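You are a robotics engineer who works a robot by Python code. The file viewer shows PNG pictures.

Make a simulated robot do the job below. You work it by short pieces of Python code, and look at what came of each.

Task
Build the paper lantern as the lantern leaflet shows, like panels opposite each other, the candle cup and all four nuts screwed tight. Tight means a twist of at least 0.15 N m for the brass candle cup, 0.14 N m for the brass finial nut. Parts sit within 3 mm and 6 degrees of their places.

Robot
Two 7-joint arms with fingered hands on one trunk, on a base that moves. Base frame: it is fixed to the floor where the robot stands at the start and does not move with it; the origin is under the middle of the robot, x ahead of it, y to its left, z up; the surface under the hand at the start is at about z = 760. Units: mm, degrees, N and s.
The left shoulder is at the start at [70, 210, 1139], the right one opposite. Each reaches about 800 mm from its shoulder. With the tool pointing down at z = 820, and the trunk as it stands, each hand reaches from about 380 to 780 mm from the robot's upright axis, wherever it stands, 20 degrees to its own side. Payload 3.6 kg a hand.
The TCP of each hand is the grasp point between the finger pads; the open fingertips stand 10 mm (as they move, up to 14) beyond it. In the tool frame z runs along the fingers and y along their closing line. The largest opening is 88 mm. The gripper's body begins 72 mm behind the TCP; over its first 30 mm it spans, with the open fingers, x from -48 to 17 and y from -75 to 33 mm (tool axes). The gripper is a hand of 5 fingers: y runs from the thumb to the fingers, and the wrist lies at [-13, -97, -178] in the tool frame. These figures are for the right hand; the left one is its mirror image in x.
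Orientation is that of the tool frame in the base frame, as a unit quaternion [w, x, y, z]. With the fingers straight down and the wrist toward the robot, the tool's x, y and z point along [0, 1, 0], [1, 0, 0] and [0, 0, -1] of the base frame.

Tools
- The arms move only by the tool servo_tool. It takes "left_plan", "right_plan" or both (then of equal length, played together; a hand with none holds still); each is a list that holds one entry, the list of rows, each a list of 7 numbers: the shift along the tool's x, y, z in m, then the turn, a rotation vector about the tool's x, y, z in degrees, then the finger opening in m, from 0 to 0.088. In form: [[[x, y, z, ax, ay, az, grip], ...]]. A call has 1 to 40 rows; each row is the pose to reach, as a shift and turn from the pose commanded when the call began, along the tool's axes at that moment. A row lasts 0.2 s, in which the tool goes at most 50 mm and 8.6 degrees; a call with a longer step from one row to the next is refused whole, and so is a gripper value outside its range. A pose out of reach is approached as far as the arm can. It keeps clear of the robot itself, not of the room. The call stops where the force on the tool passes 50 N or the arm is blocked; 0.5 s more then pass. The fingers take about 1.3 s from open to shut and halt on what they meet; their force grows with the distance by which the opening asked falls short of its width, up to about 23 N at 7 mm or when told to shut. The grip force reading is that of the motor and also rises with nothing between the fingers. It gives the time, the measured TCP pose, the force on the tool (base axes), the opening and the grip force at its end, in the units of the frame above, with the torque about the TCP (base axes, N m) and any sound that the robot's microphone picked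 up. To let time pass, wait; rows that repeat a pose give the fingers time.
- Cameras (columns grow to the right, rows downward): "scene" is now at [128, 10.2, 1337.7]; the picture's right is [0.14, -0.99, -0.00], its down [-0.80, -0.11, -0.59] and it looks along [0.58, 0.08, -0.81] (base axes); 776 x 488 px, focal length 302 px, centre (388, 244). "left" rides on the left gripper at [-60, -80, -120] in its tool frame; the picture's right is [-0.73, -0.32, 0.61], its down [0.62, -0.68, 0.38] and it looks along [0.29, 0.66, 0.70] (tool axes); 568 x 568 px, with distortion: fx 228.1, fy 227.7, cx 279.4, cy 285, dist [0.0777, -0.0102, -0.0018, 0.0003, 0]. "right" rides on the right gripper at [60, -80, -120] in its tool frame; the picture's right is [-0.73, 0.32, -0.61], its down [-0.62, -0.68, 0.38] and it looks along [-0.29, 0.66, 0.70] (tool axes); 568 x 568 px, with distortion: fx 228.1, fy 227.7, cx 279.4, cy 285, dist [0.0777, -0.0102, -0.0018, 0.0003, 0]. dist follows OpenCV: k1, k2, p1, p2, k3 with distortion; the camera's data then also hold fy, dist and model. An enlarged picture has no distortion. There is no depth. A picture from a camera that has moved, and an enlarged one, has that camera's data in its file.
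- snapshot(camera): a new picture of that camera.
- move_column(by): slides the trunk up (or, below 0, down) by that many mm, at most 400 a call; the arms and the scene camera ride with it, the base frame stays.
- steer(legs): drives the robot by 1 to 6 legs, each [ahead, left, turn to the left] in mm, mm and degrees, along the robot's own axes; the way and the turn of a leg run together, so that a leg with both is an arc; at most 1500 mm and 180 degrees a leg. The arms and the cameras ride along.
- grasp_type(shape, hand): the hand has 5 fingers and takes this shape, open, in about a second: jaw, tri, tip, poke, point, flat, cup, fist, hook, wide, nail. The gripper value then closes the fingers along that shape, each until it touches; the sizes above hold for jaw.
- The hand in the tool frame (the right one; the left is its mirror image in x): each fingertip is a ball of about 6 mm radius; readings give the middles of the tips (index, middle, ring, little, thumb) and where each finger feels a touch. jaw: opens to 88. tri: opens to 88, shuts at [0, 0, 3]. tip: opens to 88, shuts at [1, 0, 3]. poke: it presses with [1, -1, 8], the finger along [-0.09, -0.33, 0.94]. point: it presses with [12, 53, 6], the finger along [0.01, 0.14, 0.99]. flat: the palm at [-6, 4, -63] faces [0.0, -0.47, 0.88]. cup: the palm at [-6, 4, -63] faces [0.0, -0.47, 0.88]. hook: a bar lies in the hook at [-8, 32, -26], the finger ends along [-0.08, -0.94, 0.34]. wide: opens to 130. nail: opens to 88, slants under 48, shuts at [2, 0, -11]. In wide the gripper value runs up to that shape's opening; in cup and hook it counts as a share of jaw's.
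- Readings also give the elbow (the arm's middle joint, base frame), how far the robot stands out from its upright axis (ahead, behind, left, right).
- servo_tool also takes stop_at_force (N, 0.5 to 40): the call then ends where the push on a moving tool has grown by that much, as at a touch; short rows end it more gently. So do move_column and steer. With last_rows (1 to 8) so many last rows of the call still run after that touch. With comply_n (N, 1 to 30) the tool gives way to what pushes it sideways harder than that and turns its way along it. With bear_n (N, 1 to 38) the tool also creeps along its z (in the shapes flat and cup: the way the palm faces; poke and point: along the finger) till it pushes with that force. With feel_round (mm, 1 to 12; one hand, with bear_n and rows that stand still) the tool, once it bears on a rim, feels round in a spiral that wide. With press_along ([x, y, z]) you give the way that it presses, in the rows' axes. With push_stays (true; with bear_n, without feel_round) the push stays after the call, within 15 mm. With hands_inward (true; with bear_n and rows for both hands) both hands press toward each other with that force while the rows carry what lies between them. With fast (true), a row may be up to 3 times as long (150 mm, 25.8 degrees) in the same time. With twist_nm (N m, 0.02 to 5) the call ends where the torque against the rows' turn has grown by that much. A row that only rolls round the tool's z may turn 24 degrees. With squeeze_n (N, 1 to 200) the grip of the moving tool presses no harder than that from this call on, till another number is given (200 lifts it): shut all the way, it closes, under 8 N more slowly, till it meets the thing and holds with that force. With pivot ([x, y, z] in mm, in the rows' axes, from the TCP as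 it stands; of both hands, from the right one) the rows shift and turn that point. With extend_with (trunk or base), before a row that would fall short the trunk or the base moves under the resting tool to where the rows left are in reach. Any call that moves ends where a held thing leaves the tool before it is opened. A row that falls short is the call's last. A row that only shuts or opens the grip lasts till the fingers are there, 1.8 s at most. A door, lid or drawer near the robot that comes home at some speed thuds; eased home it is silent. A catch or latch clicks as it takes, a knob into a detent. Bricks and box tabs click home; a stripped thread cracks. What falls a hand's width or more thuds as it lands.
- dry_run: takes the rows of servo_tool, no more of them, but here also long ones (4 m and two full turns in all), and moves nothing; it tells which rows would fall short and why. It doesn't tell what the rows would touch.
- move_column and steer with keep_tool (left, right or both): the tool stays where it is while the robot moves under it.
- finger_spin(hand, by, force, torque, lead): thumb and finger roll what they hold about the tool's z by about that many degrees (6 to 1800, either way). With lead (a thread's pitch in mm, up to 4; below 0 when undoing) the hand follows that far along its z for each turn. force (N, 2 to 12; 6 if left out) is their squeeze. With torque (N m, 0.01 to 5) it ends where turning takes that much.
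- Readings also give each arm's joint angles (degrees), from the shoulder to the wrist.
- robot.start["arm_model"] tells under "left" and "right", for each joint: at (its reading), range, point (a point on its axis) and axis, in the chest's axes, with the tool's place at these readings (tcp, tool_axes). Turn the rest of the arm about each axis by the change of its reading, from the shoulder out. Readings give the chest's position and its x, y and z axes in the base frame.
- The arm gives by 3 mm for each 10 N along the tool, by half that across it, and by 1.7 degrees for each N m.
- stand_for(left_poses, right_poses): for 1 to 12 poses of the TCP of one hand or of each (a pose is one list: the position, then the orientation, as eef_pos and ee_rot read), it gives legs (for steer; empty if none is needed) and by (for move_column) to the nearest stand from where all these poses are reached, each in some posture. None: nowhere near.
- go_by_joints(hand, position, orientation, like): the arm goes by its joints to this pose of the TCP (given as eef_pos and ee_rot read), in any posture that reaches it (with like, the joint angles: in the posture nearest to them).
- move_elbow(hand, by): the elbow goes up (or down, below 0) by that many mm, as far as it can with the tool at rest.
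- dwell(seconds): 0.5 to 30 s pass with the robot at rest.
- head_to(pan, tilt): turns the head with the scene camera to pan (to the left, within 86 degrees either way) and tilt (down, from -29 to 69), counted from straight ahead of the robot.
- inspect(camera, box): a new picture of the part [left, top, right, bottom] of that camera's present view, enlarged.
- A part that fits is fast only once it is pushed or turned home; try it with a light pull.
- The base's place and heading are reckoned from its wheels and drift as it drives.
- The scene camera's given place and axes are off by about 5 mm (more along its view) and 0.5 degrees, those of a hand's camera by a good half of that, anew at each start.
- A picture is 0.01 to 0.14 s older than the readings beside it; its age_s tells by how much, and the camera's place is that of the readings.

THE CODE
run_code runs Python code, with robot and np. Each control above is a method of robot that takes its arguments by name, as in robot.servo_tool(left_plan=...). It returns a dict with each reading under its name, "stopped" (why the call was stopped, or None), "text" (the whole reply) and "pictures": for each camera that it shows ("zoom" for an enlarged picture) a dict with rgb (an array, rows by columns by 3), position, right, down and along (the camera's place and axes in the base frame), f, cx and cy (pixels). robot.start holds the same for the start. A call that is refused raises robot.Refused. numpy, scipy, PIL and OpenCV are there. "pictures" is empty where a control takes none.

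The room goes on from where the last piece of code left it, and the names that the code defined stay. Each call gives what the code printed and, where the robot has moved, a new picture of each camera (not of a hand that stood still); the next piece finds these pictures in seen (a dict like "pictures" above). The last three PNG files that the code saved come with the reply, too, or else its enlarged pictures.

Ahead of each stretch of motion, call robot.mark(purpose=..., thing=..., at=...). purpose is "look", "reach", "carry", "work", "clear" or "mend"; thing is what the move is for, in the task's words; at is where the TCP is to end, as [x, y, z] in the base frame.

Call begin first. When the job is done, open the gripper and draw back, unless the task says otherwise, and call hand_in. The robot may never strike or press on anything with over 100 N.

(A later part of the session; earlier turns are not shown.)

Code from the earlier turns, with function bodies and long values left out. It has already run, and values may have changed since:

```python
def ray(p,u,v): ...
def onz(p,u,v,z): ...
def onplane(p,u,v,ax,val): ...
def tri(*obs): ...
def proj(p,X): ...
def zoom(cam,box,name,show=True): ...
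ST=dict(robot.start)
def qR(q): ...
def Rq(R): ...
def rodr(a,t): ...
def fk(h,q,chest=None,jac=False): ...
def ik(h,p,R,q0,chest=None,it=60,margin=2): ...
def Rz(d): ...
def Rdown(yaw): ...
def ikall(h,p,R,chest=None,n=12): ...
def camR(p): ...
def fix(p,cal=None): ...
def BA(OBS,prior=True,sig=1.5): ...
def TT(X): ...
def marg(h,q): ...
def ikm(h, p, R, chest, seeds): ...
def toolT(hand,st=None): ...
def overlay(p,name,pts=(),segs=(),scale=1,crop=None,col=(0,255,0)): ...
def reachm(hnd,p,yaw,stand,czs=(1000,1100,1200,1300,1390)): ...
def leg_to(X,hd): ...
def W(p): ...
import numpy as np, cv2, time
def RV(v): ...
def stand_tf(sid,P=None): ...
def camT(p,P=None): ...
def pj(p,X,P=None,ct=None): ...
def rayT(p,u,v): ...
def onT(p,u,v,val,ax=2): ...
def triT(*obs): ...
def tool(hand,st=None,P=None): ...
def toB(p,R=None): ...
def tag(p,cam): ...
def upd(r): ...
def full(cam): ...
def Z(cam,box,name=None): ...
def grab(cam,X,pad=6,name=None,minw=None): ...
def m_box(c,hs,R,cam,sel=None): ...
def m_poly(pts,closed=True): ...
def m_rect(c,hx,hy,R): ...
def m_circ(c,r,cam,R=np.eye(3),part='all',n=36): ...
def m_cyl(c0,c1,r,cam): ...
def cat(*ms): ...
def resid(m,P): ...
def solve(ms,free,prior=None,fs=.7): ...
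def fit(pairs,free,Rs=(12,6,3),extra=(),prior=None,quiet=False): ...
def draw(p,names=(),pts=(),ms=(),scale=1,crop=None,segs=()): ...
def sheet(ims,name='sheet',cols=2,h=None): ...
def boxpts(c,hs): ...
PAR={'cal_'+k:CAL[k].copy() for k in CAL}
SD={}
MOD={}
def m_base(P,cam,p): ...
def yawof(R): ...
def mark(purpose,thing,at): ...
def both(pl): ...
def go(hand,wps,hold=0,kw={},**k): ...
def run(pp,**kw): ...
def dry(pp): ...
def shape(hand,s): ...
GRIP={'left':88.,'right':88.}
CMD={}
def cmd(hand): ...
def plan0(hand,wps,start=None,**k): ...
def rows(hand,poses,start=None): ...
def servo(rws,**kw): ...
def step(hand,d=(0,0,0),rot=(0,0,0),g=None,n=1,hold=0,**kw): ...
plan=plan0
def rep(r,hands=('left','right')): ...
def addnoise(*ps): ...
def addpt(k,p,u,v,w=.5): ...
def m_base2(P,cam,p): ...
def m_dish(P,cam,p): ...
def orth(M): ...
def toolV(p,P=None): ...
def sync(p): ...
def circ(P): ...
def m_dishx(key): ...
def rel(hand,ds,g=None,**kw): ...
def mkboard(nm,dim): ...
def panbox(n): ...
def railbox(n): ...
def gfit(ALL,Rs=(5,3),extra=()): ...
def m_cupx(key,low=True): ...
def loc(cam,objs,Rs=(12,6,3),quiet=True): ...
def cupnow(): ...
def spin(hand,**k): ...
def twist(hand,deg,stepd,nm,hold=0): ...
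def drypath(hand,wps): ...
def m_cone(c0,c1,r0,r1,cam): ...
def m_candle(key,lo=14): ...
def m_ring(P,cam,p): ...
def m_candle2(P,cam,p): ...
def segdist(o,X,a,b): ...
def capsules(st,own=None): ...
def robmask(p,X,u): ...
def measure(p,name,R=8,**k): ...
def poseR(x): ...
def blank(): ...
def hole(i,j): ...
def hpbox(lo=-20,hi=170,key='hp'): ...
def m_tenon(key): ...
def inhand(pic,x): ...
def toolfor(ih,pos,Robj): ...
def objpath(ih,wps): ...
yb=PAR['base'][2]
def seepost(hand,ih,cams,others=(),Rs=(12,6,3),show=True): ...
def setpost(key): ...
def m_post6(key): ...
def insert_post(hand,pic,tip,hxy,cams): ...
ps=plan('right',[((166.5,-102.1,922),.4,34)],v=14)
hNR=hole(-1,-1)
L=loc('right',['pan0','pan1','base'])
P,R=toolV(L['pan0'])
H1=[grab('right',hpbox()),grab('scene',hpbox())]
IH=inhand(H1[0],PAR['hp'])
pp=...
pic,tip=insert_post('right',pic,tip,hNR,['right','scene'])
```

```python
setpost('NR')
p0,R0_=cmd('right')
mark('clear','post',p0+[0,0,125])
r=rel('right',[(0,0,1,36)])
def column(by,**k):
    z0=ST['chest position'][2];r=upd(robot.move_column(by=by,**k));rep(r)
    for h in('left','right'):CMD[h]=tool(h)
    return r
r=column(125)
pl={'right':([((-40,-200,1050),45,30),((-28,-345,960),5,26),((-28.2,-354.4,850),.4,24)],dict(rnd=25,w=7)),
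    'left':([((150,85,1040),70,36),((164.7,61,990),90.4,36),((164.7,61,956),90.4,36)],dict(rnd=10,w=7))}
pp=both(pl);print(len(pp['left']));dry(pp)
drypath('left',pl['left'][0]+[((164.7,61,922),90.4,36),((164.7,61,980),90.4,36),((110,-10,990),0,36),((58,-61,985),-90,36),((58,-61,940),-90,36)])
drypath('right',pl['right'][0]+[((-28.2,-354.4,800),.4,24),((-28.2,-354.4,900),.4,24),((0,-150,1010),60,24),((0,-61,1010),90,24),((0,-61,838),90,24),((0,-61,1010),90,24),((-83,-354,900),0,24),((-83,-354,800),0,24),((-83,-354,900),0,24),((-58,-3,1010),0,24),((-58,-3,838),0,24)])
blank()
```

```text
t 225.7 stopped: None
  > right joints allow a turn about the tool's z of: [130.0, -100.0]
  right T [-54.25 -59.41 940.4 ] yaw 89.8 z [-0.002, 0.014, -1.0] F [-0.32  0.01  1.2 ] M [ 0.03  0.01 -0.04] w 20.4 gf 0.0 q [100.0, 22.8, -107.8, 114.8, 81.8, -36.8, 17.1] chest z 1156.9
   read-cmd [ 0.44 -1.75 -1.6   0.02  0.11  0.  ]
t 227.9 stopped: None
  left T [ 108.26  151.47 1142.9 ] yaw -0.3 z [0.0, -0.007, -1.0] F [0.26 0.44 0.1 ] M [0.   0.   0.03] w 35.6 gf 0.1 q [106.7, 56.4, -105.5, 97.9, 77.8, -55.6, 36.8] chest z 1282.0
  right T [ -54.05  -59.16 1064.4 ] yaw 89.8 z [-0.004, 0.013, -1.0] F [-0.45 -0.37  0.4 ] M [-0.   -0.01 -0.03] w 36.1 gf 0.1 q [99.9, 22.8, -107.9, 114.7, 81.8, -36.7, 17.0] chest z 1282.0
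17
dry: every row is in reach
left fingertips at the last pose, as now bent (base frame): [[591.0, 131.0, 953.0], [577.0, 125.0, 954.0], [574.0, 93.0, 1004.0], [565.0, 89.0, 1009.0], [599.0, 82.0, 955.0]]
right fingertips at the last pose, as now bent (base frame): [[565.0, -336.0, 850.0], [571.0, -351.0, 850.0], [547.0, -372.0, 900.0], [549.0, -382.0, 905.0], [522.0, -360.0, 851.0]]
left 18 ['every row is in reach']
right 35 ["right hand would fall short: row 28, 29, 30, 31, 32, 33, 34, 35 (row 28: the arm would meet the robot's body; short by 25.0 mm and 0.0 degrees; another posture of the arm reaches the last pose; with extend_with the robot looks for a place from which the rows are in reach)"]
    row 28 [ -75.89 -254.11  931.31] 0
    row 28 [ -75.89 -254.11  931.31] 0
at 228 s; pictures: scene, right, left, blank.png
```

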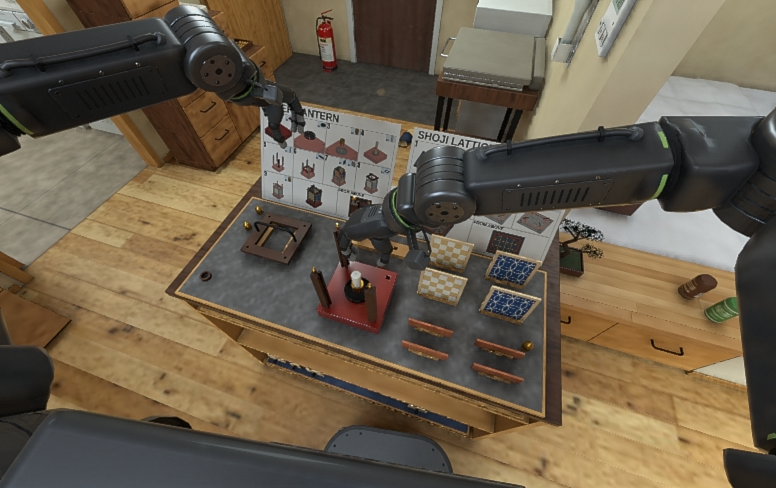

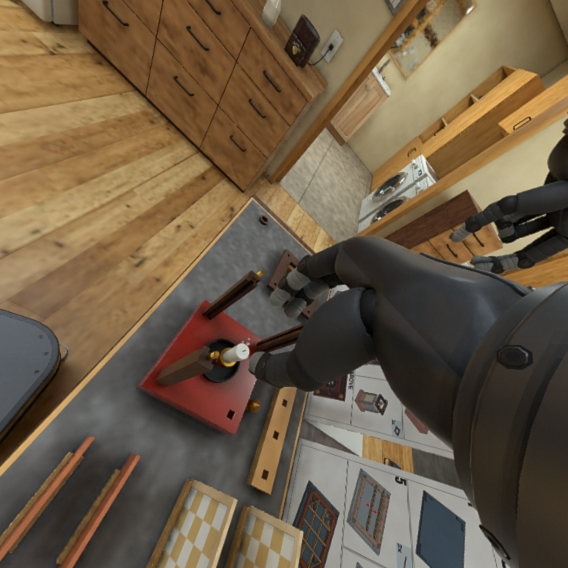

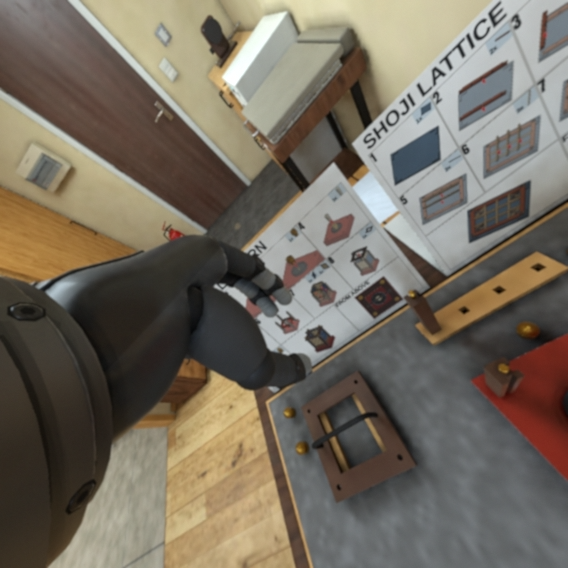

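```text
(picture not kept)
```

```python
mark('reach','post',(164.7,61,922))
r=run(pp)
L=loc('left',['post0']);print(toolV(L['post0'])[0])
Ls=loc('scene',['base','rail0','rail1'])
for k in('NL','FL','NR'):
    PAR['hp']=PAR[k].copy();Q=grab('scene',hpbox());Ls[k]=Q;fit([(Q,k)],{k:[4,5]},Rs=(8,4,3))
sheet([draw(L['post0'],['post0'])]+[draw(Ls[k],[k]) for k in('NR','FL')],'s1',cols=3,h=488)
```

```text
t 232.7 stopped: None
  > left joints allow a turn about the tool's z of: [100.0, 0.0]
  > right joints allow a turn about the tool's z of: [10.0, -70.0]
  right T [ -28.74 -356.25  853.2 ] yaw 0.1 z [0.0, 0.0, -1.0] F [ 1.09 -0.81 -1.1 ] M [-0.03 -0.01  0.03] w 26.7 gf 0.0 q [65.8, 57.6, -121.4, 126.7, 3.6, -70.5, 112.8] chest z 1283.6
  left T [166.17  61.84 956.8 ] yaw 90.5 z [0.004, -0.001, -1.0] F [0.3  0.85 0.  ] M [-0.03 -0.01  0.  ] w 35.6 gf 0.0 q [90.9, 1.0, -135.0, 46.4, 91.5, -79.8, 127.9] chest z 1283.6
   read-cmd [-0.54 -1.85  3.2   0.   -0.   -0.27]
   read-cmd [ 1.47  0.84  0.8  -0.04 -0.23  0.11]
loc left [ 0.6  -0.66 -0.29  0.06  0.05 -0.04] +- [0.21 0.18 0.37 0.06 0.07 0.06] med 0.06 inl 0.90
[166.95  61.62 956.84]
loc scene [ 0.09 -0.14 -0.17  0.02  0.    0.01] +- [0.51 0.51 0.35 0.04 0.04 0.03] med 0.08 inl 0.99
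fit med 0.17 px
  NL [-59.55  54.53 810.36  -1.13  -0.33   0.48] +- [0.   0.   0.   0.   0.08 0.08]
fit med 0.17 px
  FL [ 57.27  55.91 811.2  -91.47  -0.06   0.38] +- [0.   0.   0.   0.   0.07 0.1 ]
fit med 0.28 px
  NR [-58.47 -61.94 810.99  92.08  -0.35   0.2 ] +- [0.   0.   0.   0.   0.05 0.07]
at 233 s; pictures: scene, right, left
```

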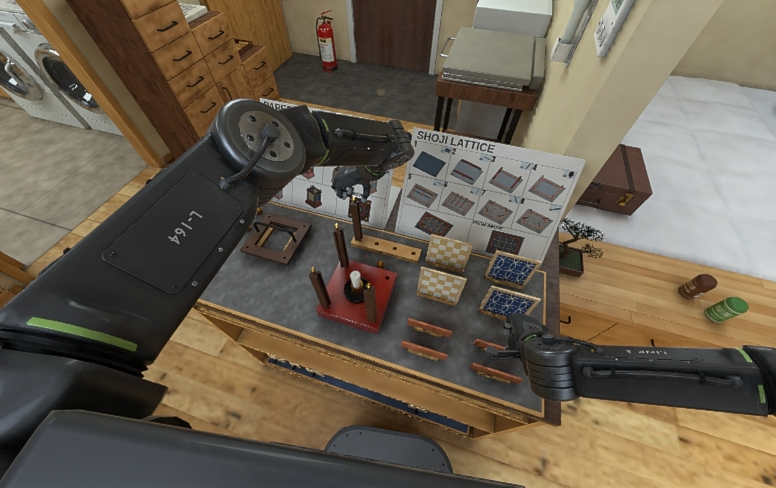

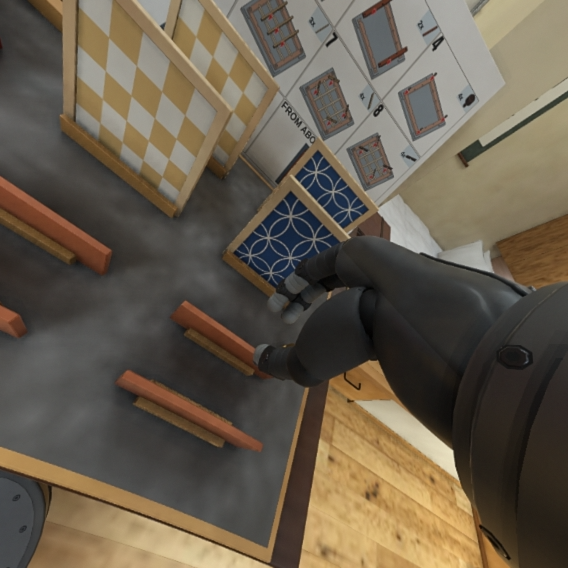

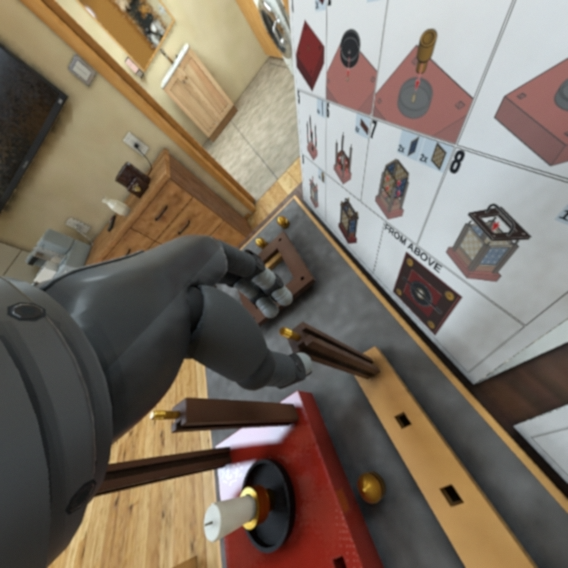

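```python
L=loc('left',['post0','base']);sync(L['post0'])
ps=plan('left',[((164.7,61.2,922),90.4,34)],v=14)
r=run({'left':ps+[(ps[-1][0],ps[-1][1],3)]*3},squeeze_n=14);print(ST['left_fingertips'])
hFR=hole(1,-1);mark('carry','post',hFR+[0,0,133])
r=go('left',[((164.7,61.2,950),None,None)],v=8,kw=dict(stop_at_force=8))
L=loc('left',['base']);P,R=toolV(L['base']);print(P)
Ls=loc('scene',['base'])
PAR['hp']=np.r_[P+[0,-2,-132.5],.4,0,0]
H1=[grab('left',hpbox()),grab('scene',hpbox())]
fit([(p,'hp') for p in H1],['hp'],Rs=(20,10,5,3),prior={'hp':(PAR['hp'].copy(),[4,4,1,1,2,2])})
sheet([draw(p,['hp']) for p in H1],'s2',cols=3)
```

```text
loc left [ 0.77 -0.52 -0.55  0.14  0.01  0.08] +- [0.15 0.11 0.25 0.03 0.05 0.03] med 0.23 inl 0.94
visual-cmd [2.37 0.54 1.02] [ 0.29 -0.1   0.05]
t 236.0 stopped: None
  > left_mean force: [0.25, 0.5, 0.22]
  > left_touch: [[-8.1, 5.2, 4.9], [7.1, 5.7, 3.1], -, -, [-0.1, -12.2, 2.0]]
  > right_mean force: [-0.01, -0.09, 0.1]
  > left joints allow a turn about the tool's z of: [100.0, -10.0]
  left T [165.17  61.13 919.5 ] yaw 90.6 z [-0.0, -0.002, -1.0] F [-0.43  0.58  1.3 ] M [-0.02  0.02  0.03] w 8.7 gf 9.0 q [85.2, -0.7, -134.8, 40.5, 89.8, -77.9, 127.1] chest z 1283.6
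   read-cmd [ 0.47 -0.07 -2.5  -0.11  0.02  0.23]
[[-9.2, 8.5, 4.6], [6.8, 10.2, 2.8], [21.3, -6.2, -51.6], [30.5, -7.0, -55.5], [1.4, -14.8, 2.9]]
t 237.7 stopped: None
  > left_touch: [[-6.7, 5.5, 4.4], [8.6, 5.6, 3.1], -, -, [0.5, -11.9, 2.1]]
  > left joints allow a turn about the tool's z of: [100.0, 0.0]
  left T [163.48  59.92 948.5 ] yaw 90.5 z [-0.0, -0.002, -1.0] F [0.42 0.28 0.1 ] M [-0.01 -0.02 -0.01] w 10.2 gf 9.8 q [89.8, 1.6, -133.4, 47.0, 89.6, -80.0, 128.8] chest z 1283.6
   read-cmd [-1.22 -1.28 -1.5  -0.11  0.02  0.11]
loc left [ 0.84 -0.91 -0.06  0.11  0.04 -0.07] +- [0.35 0.36 0.37 0.06 0.06 0.06] med 0.23 inl 0.93
[163.4   60.01 949.23]
loc scene [ 0.07 -0.14 -0.03  0.02  0.01  0.02] +- [0.52 0.52 0.47 0.04 0.04 0.06] med 0.13 inl 0.96
fit med 0.14 px
  hp [163.41  55.34 818.26  -0.14  -0.2    0.05] +- [0.12 0.12 0.19 0.67 0.08 0.07]
at 238 s; pictures: scene, left, s2.png
```

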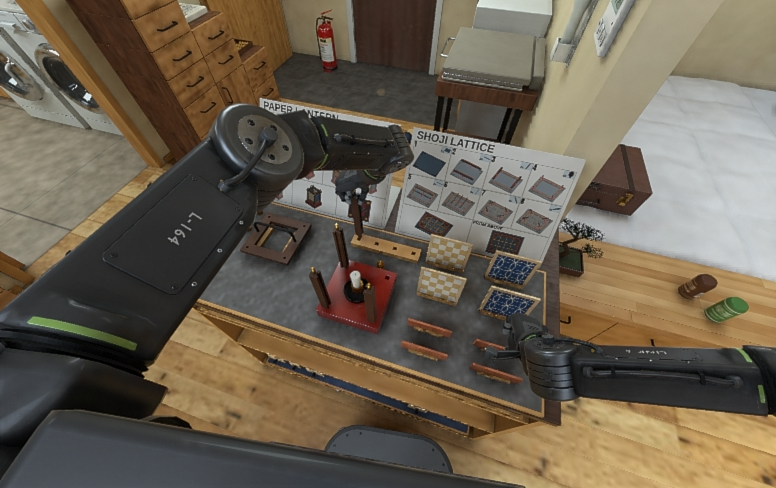

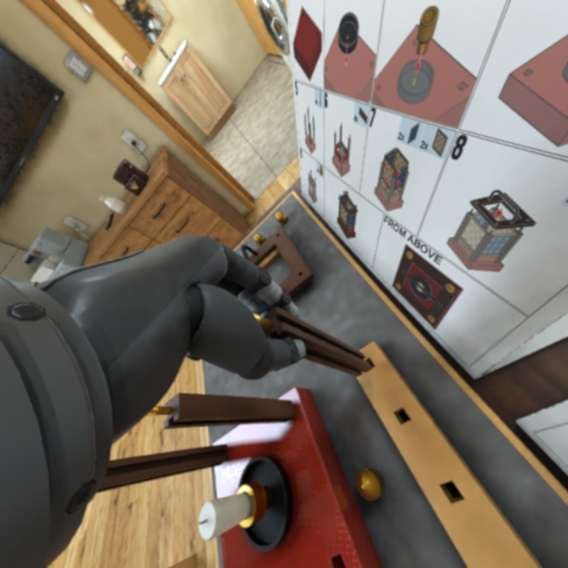

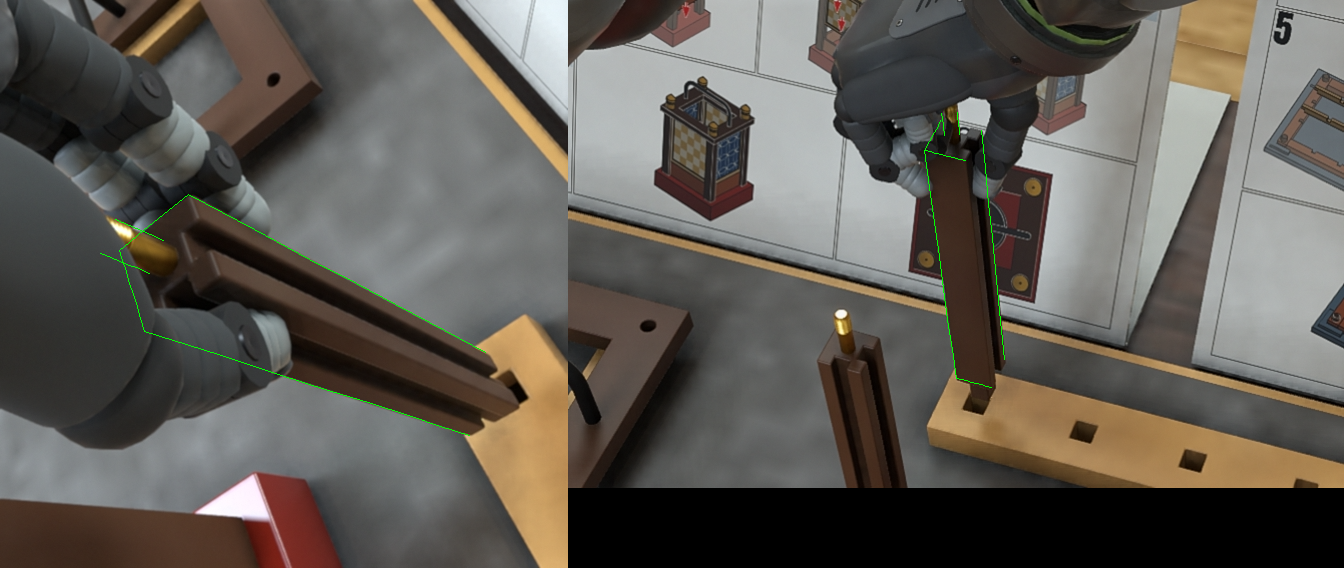

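```python
PAR['hp'][3]=.3
IH=inhand(H1[0],PAR['hp']);sync(H1[0]);GRIP['left']=0
pp={'left':plan('left',objpath(IH,[((158,46,846),yb-6),((122,-15,853),yb-90),(hFR+[5,3,46],yb-176),(hFR+[0,0,40],yb-180),(hFR+[0,0,24],yb-180)]),v=26,w=7,rnd=6)}
print(len(pp['left']));dry(pp);r=run(pp)
pic,tip=seepost('left',IH,['left','scene']);print(hFR-tip)
```

```text
visual-cmd [-1.3  -1.19 -0.77] [ 0.01 -0.16  0.07]
29
dry: every row is in reach
left fingertips at the last pose, as now bent (base frame): [[528.0, -59.0, 961.0], [543.0, -55.0, 962.0], [550.0, -37.0, 1020.0], [560.0, -33.0, 1024.0], [527.0, -34.0, 963.0]]
t 244.2 stopped: None
  > left_touch: [[-6.2, 4.8, 3.3], [6.7, 4.9, 3.2], -, -, [0.8, -10.7, 1.2]]
  > left joints allow a turn about the tool's z of: [50.0, -30.0]
  left T [ 57.84 -65.08 965.9 ] yaw -89.1 z [-0.01, -0.011, -1.0] F [ 0.6  -0.11 -1.4 ] M [ 0.03  0.03 -0.04] w 8.2 gf 9.6 q [80.2, 32.0, -100.9, 82.3, 118.9, -51.5, -64.3] chest z 1282.1
   read-cmd [-0.31 -0.03  1.72 -0.4   0.36  0.32]
loc left [-0.11 -1.34 -0.74  0.04  0.   -0.1 ] +- [0.32 0.35 0.28 0.07 0.07 0.07] med 0.42 inl 0.85
loc scene [ 0.15 -0.14 -0.15  0.03  0.   -0.01] +- [0.52 0.52 0.47 0.04 0.04 0.06] med 0.15 inl 0.98
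predicted [  57.16  -63.07  835.31 -179.32   -0.42    0.23]
fit med 0.20 px
  hp [  59.09  -60.56  835.71 -180.42    0.41   -1.02] +- [0.12 0.16 0.15 0.71 0.07 0.05]
tip [ 59.39 -60.44 818.91] tool [ 57.84 -66.32 966.32]
[-1.37 -0.4  -9.71]
at 244 s; pictures: scene, left, s1.png
```

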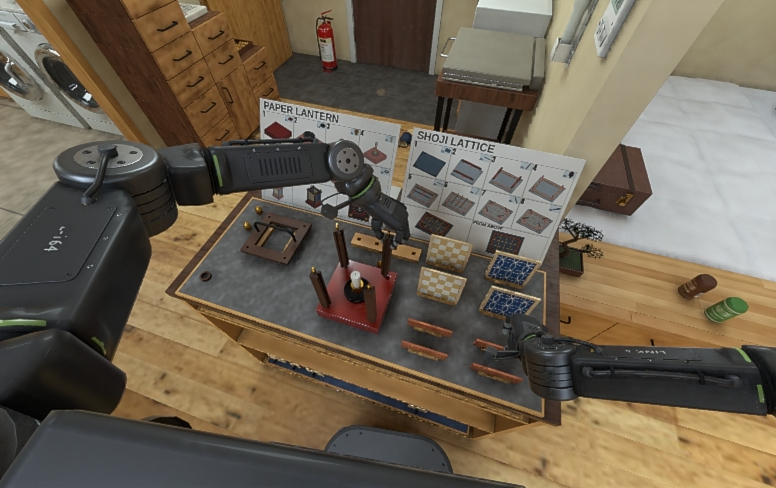

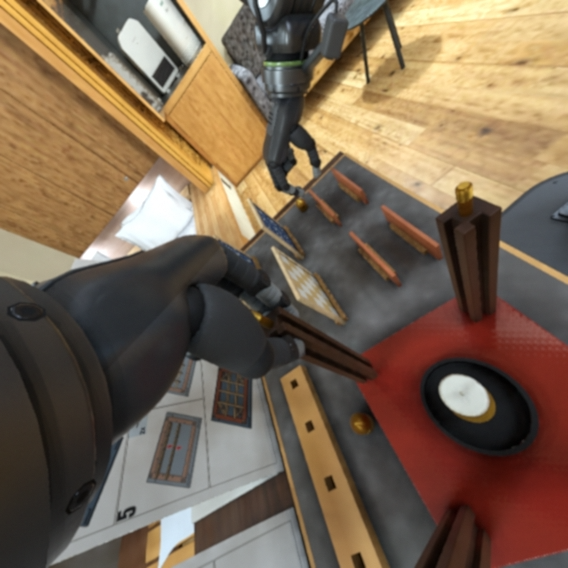

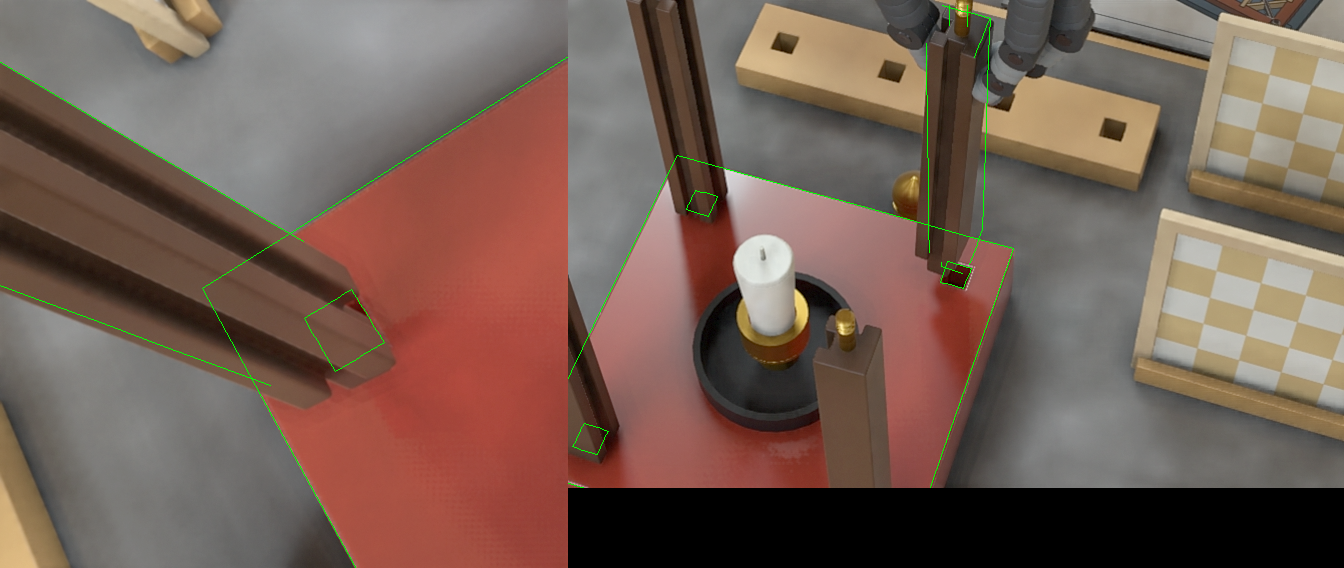

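```python
PAR['gw']=np.array([3.2])
def m_post6(key):
    def f_(P,cam,p):
        x=P[key];R=poseR(x);c0=x[:3];hw=P['pdim'][0];L=P['plen'][0];hh=L/2;g=P['gw'][0];cl=R.T@(cam-c0)
        sel=lambda ax,s,sil:(ax==2 and sil) or (ax!=2 and (s[0]<0 or s[1]>0))
        A=[];B=[];V=[]
        for n,t in(([1,0,0],[0,1,0]),([0,-1,0],[1,0,0])):
            n=np.array(n,float);t=np.array(t,float);vis=cl@n>hw+.15*np.abs(cl@t)
            for s in(-1,1):
                A+=[n*hw+s*t*g,n*hw+s*t*g+[0,0,4]];B+=[n*hw+s*t*hw,n*hw+s*t*g+[0,0,L-4]];V+=[vis,vis and s*(cl@t)>0]
        G=(np.array(A)@R.T+c0,np.array(B)@R.T+c0,np.array(V,bool))
        return cat(m_box(c0+R@[0,0,hh],[hw,hw,hh],R,cam,sel),m_cyl(c0+R@[0,0,L+3],c0+R@[0,0,L+15],3,cam),G)
    return f_
for k in('hp','NL','FL','NR'):MOD[k]=m_post6(k)
P,R=toolV(pic)
PAR['hp']=np.array([58.3,-55.,835.3,-179.5,3.2,-.3])
pics=[grab(c,hpbox()) for c in('left','scene')];low=[grab(c,hpbox(-26,25)) for c in('left','scene')]
m_=fit([(p,'hp') for p in pics+low]+[(p,'ht') for p in low],['hp','gw'],Rs=(14,8,4,3),prior={'hp':(PAR['hp'].copy(),[4,4,1,2,2,2]),'gw':(np.array([3.2]),[.3])})
x=PAR['hp'];tip=x[:3]-poseR(x)[:,2]*PAR['ten'][1];print('tip',tip,'tool',P,'grip',x[:3]+poseR(x)[:,2]*128)
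for p in low+pics:p['gamma']=.7
sheet([draw(p,['hp','ht']) for p in low+pics],'s1',cols=2)
```

```text
fit med 0.13 px
  hp [  56.37  -55.27  833.   -183.25    2.75    0.3 ] +- [0.06 0.05 0.19 0.21 0.04 0.04]
  gw [2.92] +- [0.04]
tip [ 56.29 -54.46 816.22] tool [ 57.84 -66.32 966.32] grip [ 57.04 -61.41 960.85]
at 244 s; pictures: s1.png
```

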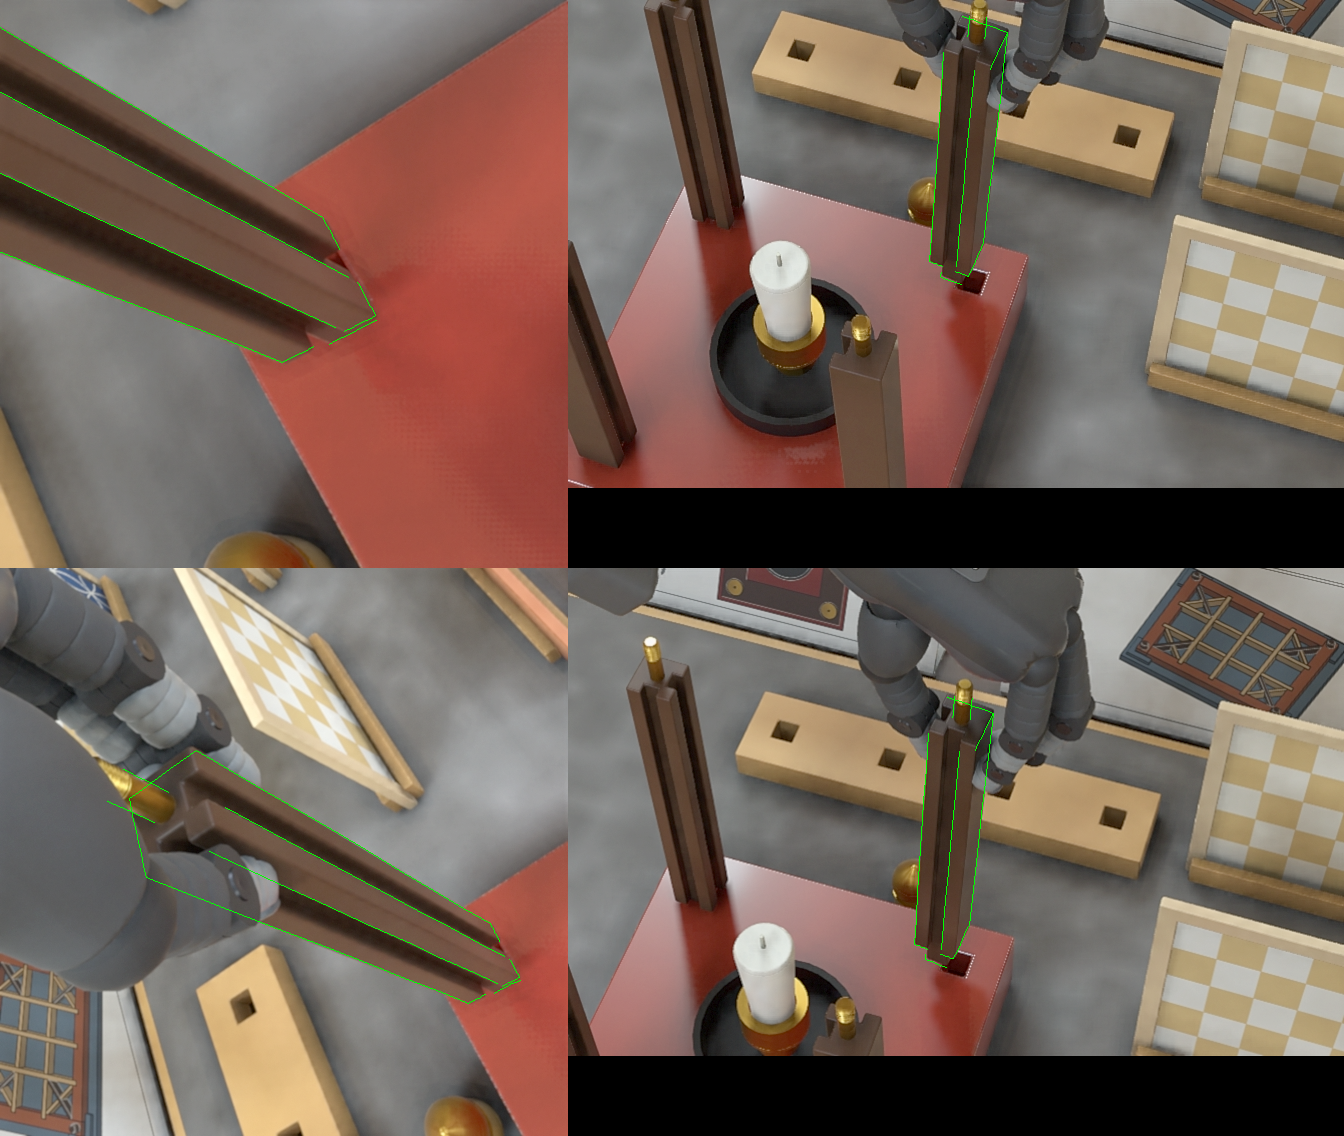

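```python
PAR['hp'][3]+=.6
IH=inhand(pic,PAR['hp']);sync(pic)
r=run({'left':plan('left',objpath(IH,[(hFR+[0,0,22],yb-180)]),v=4,w=1.5,nmin=3)})
pic,tip=seepost('left',IH,['left','scene'],Rs=(14,8,4,3));print(hFR-tip)
```

```text
visual-cmd [-0.31 -1.27  2.13] [-0.42  0.23  0.29]
t 245.6 stopped: None
  > left_touch: [[-7.2, 2.0, 3.7], [6.8, 5.4, 3.8], -, -, [0.0, -10.6, 0.3]]
  > left joints allow a turn about the tool's z of: [50.0, -30.0]
  left T [ 58.64 -62.5  964.  ] yaw -86.5 z [0.004, -0.055, -0.998] F [ 0.03 -0.22 -0.7 ] M [-0.   -0.01  0.03] w 7.1 gf 10.0 q [79.9, 33.7, -101.5, 83.4, 120.9, -48.0, -64.8] chest z 1281.6
   read-cmd [-0.4   2.94 -0.9   0.22 -0.23 -0.33]
loc left [ 0.86 -0.64 -0.22  0.05  0.08 -0.03] +- [0.31 0.34 0.29 0.07 0.07 0.07] med 0.19 inl 0.93
loc scene [ 0.13 -0.14 -0.18  0.03 -0.   -0.02] +- [0.52 0.52 0.47 0.04 0.04 0.06] med 0.14 inl 0.95
predicted [  58.75  -59.17  830.63 -180.      0.18   -0.16]
fit med 0.17 px
  hp [  59.36  -59.41  829.6  -184.56   -0.02   -0.45] +- [0.06 0.06 0.19 0.21 0.05 0.04]
tip [ 59.49 -59.42 812.8 ] tool [ 59.36 -64.2  964.31]
[-1.47 -1.43 -3.6 ]
at 246 s; pictures: scene, s1.png
```

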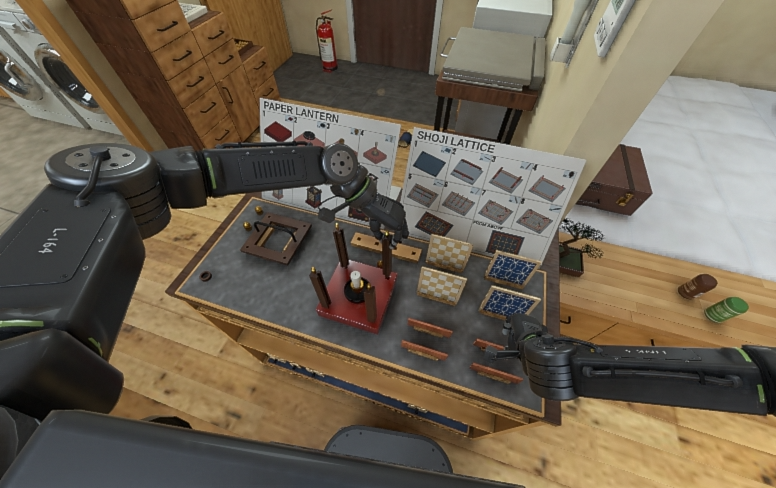

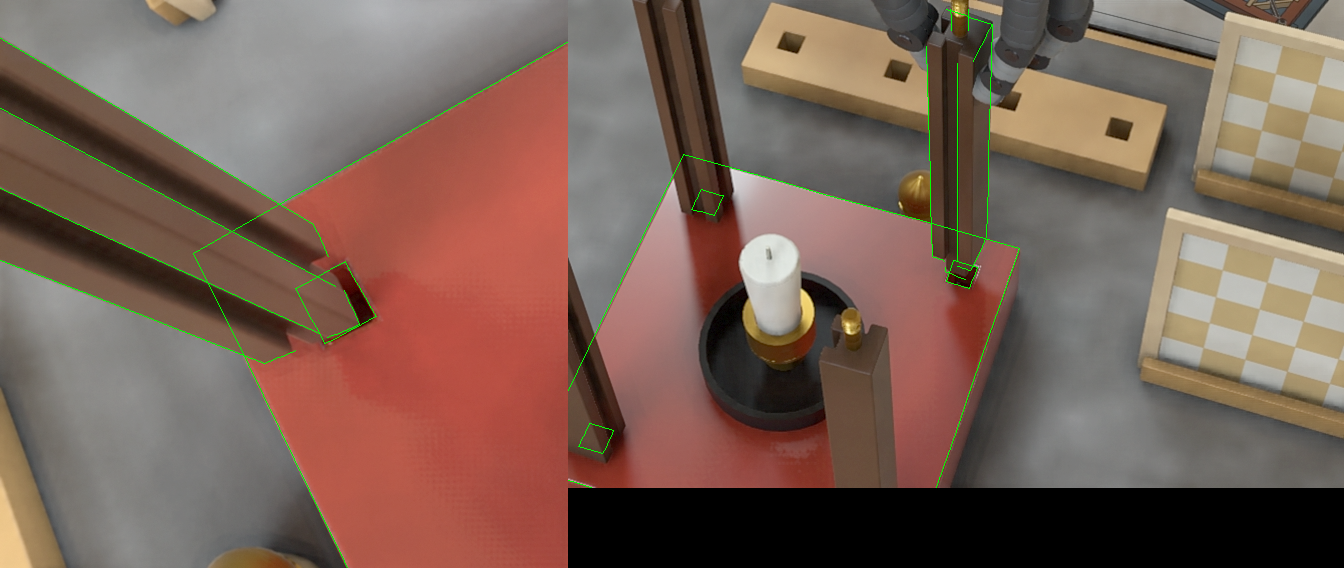

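```python
IH=inhand(pic,PAR['hp']);sync(pic)
ps=[]
for z,yw in[(19.8,3),(19,4.6),(17,5),(14,5),(10,5),(6,5),(3,5),(.5,5),(-2,5),(-3.5,5)]:
    p,R=toolfor(IH,hFR+[0,0,z],Rz(-184.56+yw));ps.append((p,R,0))
r=run({'left':ps},stop_at_force=5)
pic,tip=seepost('left',IH,['left','scene'],Rs=(14,8,4,3));print(hFR-PAR['hp'][:3])
```

```text
visual-cmd [ 0.32  1.24 -0.59] [ 0.18 -0.16 -0.39]
t 248.7 stopped: stopped in row 10 (left hand): the force on the tool changed by as much as was asked; the commanded pose now lies on the row's line, as far along as the tool got
  > left_touch: [[-6.1, 2.9, 3.3], [5.8, 4.1, 1.6], -, -, [0.9, -11.6, 2.0]]
  > left joints allow a turn about the tool's z of: [60.0, -20.0]
  > stopped in row 10 (left hand): the force on the tool changed by as much as was asked; the commanded pose now lies on the row's line, as far along as the tool got
  left T [ 59.15 -64.06 941.7 ] yaw -81.4 z [-0.003, -0.056, -0.998] F [ 0.84  0.87 -0.2 ] M [-0.01 -0.01  0.  ] w 8.1 gf 14.0 q [77.6, 33.6, -102.1, 83.2, 118.6, -43.5, -60.6] chest z 1283.9
loc left [ 0.06 -0.78  0.25  0.05 -0.01 -0.04] +- [0.3  0.32 0.29 0.07 0.07 0.06] med 0.17 inl 0.86
loc scene [ 0.17 -0.14 -0.13  0.03  0.   -0.02] +- [0.52 0.52 0.47 0.04 0.04 0.06] med 0.15 inl 0.97
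predicted [  57.83  -61.46  807.7  -179.5    -0.3     0.18]
fit med 0.14 px
  hp [  57.87  -61.02  809.18 -181.46   -0.33    0.12] +- [0.06 0.06 0.21 0.21 0.04 0.05]
tip [ 57.84 -61.12 792.38] tool [ 59.71 -65.49 942.42]
[0.15 0.17 0.02]
at 249 s; pictures: scene, left, s1.png
```

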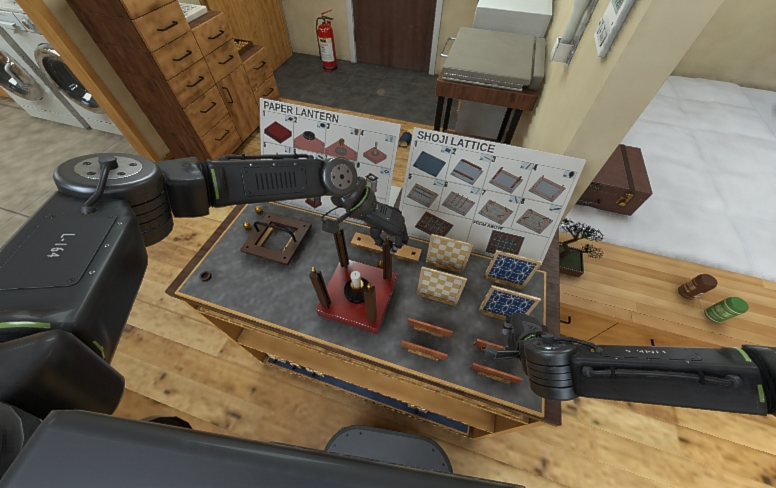

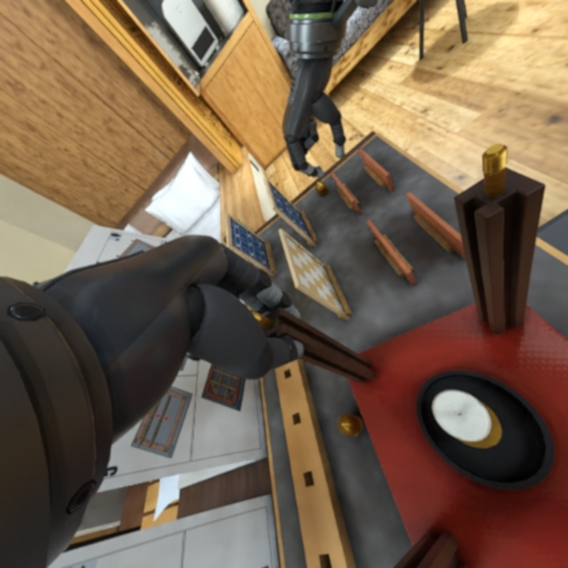

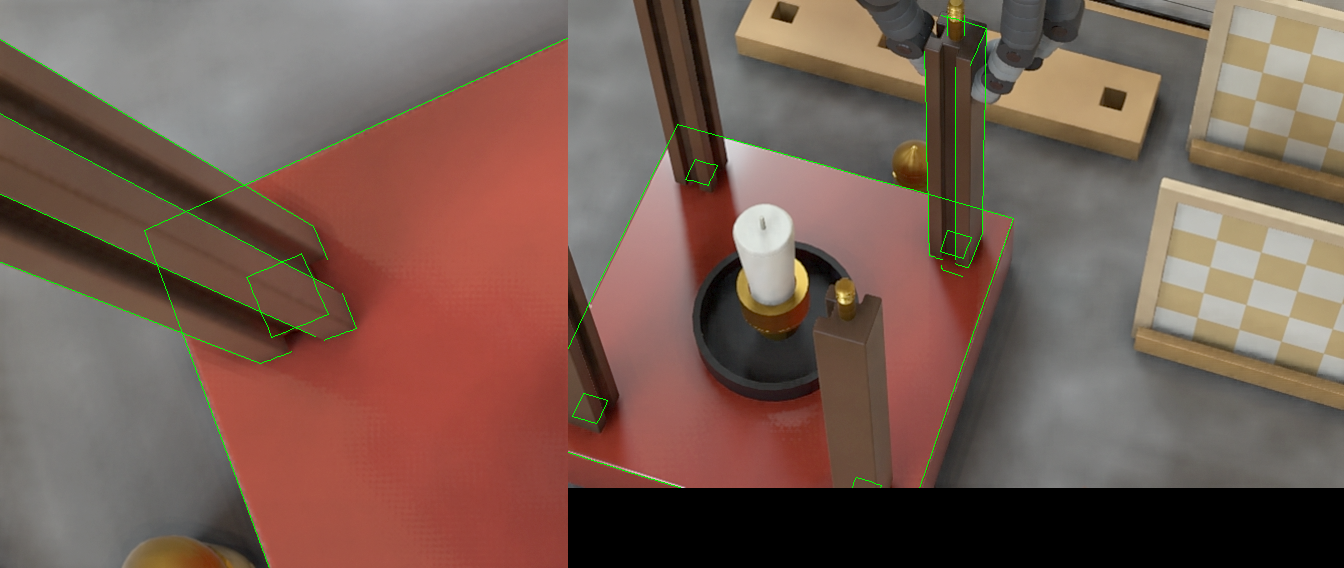

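```python
setpost('FR')
p0,R0_=cmd('left')
mark('clear','post',p0+[0,0,60])
r=rel('left',[(0,0,0,36),(0,0,10,36),(0,0,35,36),(0,0,60,36)])
U=1010
print('left rail0->far');drypath('left',[((20,-150,1010),-20,24),((-29.5,-194,900),0,24),((-29.5,-194,800),0,24),((-29.5,-194,900),0,24),((20,-130,U),0,24),((57.6,-25,U),0,24),((57.6,-25,838),0,24)])
print('left rail1->left');drypath('left',[((20,-150,1010),-20,24),((-85,-194,900),0,24),((-85,-194,800),0,24),((-85,-194,900),0,24),((-50,-130,U),-20,24),((-1,55,U),-90,24),((-1,55,838),-90,24)])
print('left rail0->near');drypath('left',[((20,-150,1010),-20,24),((-29.5,-194,900),0,24),((-29.5,-194,800),0,24),((-29.5,-194,900),0,24),((-30,-130,U),0,24),((-58.7,-15,U),0,24),((-58.7,-15,838),0,24)])
print('right rail3->right');drypath('right',[((-83.4,-354.8,850),0,24),((-83.4,-354.8,800),0,24),((-83.4,-354.8,900),0,24),((-40,-250,960),40,24),((0,-150,U),80,24),((0,-61,U),90,24),((0,-61,838),90,24)])
print('right rail2->left');drypath('right',[((-28,-354.8,800),0,24),((-28,-354.8,900),0,24),((-20,-250,960),40,24),((0,-150,U),80,24),((-22,55,U),90,24),((-22,55,838),90,24)])
blank()
```

```text
t 251.6 stopped: None
  > left joints allow a turn about the tool's z of: [60.0, -20.0]
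  left T [  57.85  -64.44 1000.5 ] yaw -81.4 z [-0.003, -0.056, -0.998] F [ 0.59 -0.74 -0.9 ] M [ 0.03 -0.01  0.  ] w 37.3 gf 0.0 q [83.3, 36.3, -99.9, 88.7, 117.9, -47.7, -54.4] chest z 1284.0
   read-cmd [-1.3  -0.39 -1.2   0.    0.    0.  ]
left rail0->far
left 16 ['every row is in reach']
left rail1->left
left 18 ['every row is in reach']
left rail0->near
left 16 ['every row is in reach']
right rail3->right
right 13 ['every row is in reach']
right rail2->left
right 14 ['right hand would fall short: row 11, 12, 13, 14 (row 11: the arm would meet the other arm; short by 4.0 mm and 0.0 degrees; another posture of the arm reaches the last pose; with extend_with the robot looks for a place from which the rows are in reach)']
    row 11 [-22.    55.   983.47] 90
    row 11 [-22.    55.   983.47] 90
at 252 s; pictures: scene, left, blank.png
```

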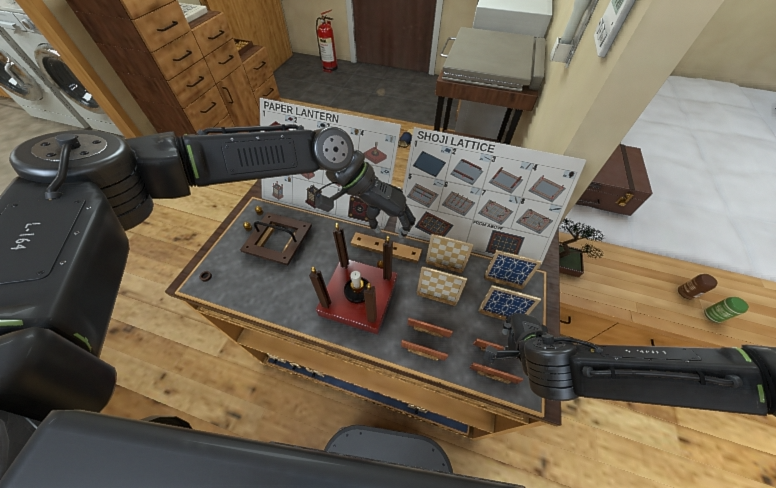

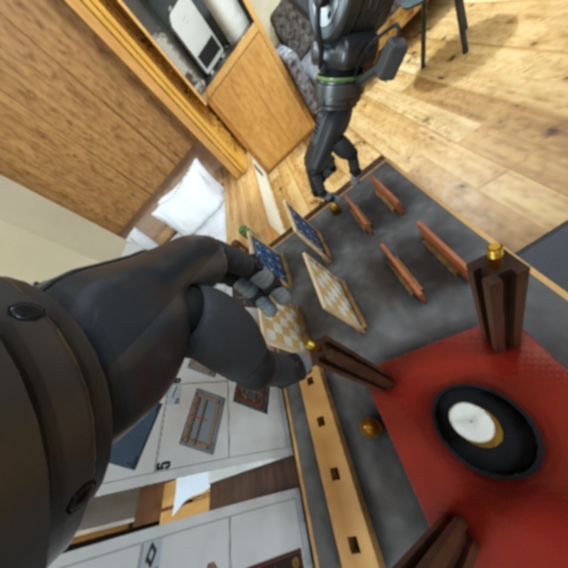

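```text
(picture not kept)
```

```python
LP=['NL','FL','NR','FR'];HO={'NL':hole(-1,1),'FL':hole(1,1),'NR':hole(-1,-1),'FR':hole(1,-1)};YW={'NL':0,'FL':-90,'NR':90,'FR':-180}
for k in LP:MOD[k]=m_post6(k)
def postbox(k,lo=-3,hi=170): return hpbox(lo,hi,k)
def survey(cams,Rs=(8,4,3),free=None,use=None,quiet=False):
    prs=[];pics={}
    for c_ in cams:
        F=full(c_);H_,W_=F['rgb'].shape[:2]
        pics[c_,'base']=grab(c_,boxpts([0,-3,809],[80,80,1]));prs.append((pics[c_,'base'],'base'))
        for k in LP:
            if use and k not in use.get(c_,LP):continue
            for nm,(lo,hi) in dict(all=(-3,170),top=(125,172)).items():
                X=postbox(k,lo,hi);ct=camT(F)
                if np.any((X-ct[0])@ct[1][:,2]<15):continue
                uv=pj(F,X).mean(0)
                if not(10<uv[0]<W_-10 and 10<uv[1]<H_-10):continue
                p=grab(c_,X,pad=3);pics[c_,k,nm]=p;prs.append((p,k))
    nk=addnoise(*[p for p,n in prs]);fr={k:None for k in nk};fr.update({k:free for k in LP})
    pr={k:(np.r_[HO[k]+[0,0,.5],YW[k]+yb,0,0],[.35,.35,1,2,.7,.7]) for k in LP}
    ms=fit(prs,fr,Rs=Rs,prior=pr,quiet=True)
    for k in LP:
        x=PAR[k];top=x[:3]+poseR(x)[:,2]*PAR['plen'][0]
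        if not quiet:print(k,'foot off',x[:3]-HO[k],'yaw',round(x[3]-YW[k],2),'tilt',x[4:],'top',top,'+-',SD[k])
    return pics
SV=survey(['left','scene'])
sheet([draw(SV[k],[k[1]]) for k in SV if len(k)==3 and k[2]=='top'],'s1',cols=3,h=400)
```

```text
NL foot off [ 0.06 -0.    0.57] yaw -0.18 tilt [-0.38  0.41] top [-57.95  55.66 957.76] +- [0.23 0.22 0.66 0.56 0.11 0.11]
FL foot off [0.02 0.1  0.97] yaw 0.0 tilt [-0.41  0.67] top [ 58.99  56.63 958.16] +- [0.28 0.21 0.69 0.55 0.14 0.2 ]
NR foot off [-0.05 -0.05  2.08] yaw 1.33 tilt [-0.18  0.11] top [-58.05 -61.24 959.28] +- [0.12 0.13 0.23 0.16 0.06 0.06]
FR foot off [0.08 0.09 1.36] yaw -1.84 tilt [0.06 0.21] top [ 58.66 -60.92 958.56] +- [0.14 0.11 0.3  0.21 0.06 0.07]
at 252 s; pictures: s1.png
```

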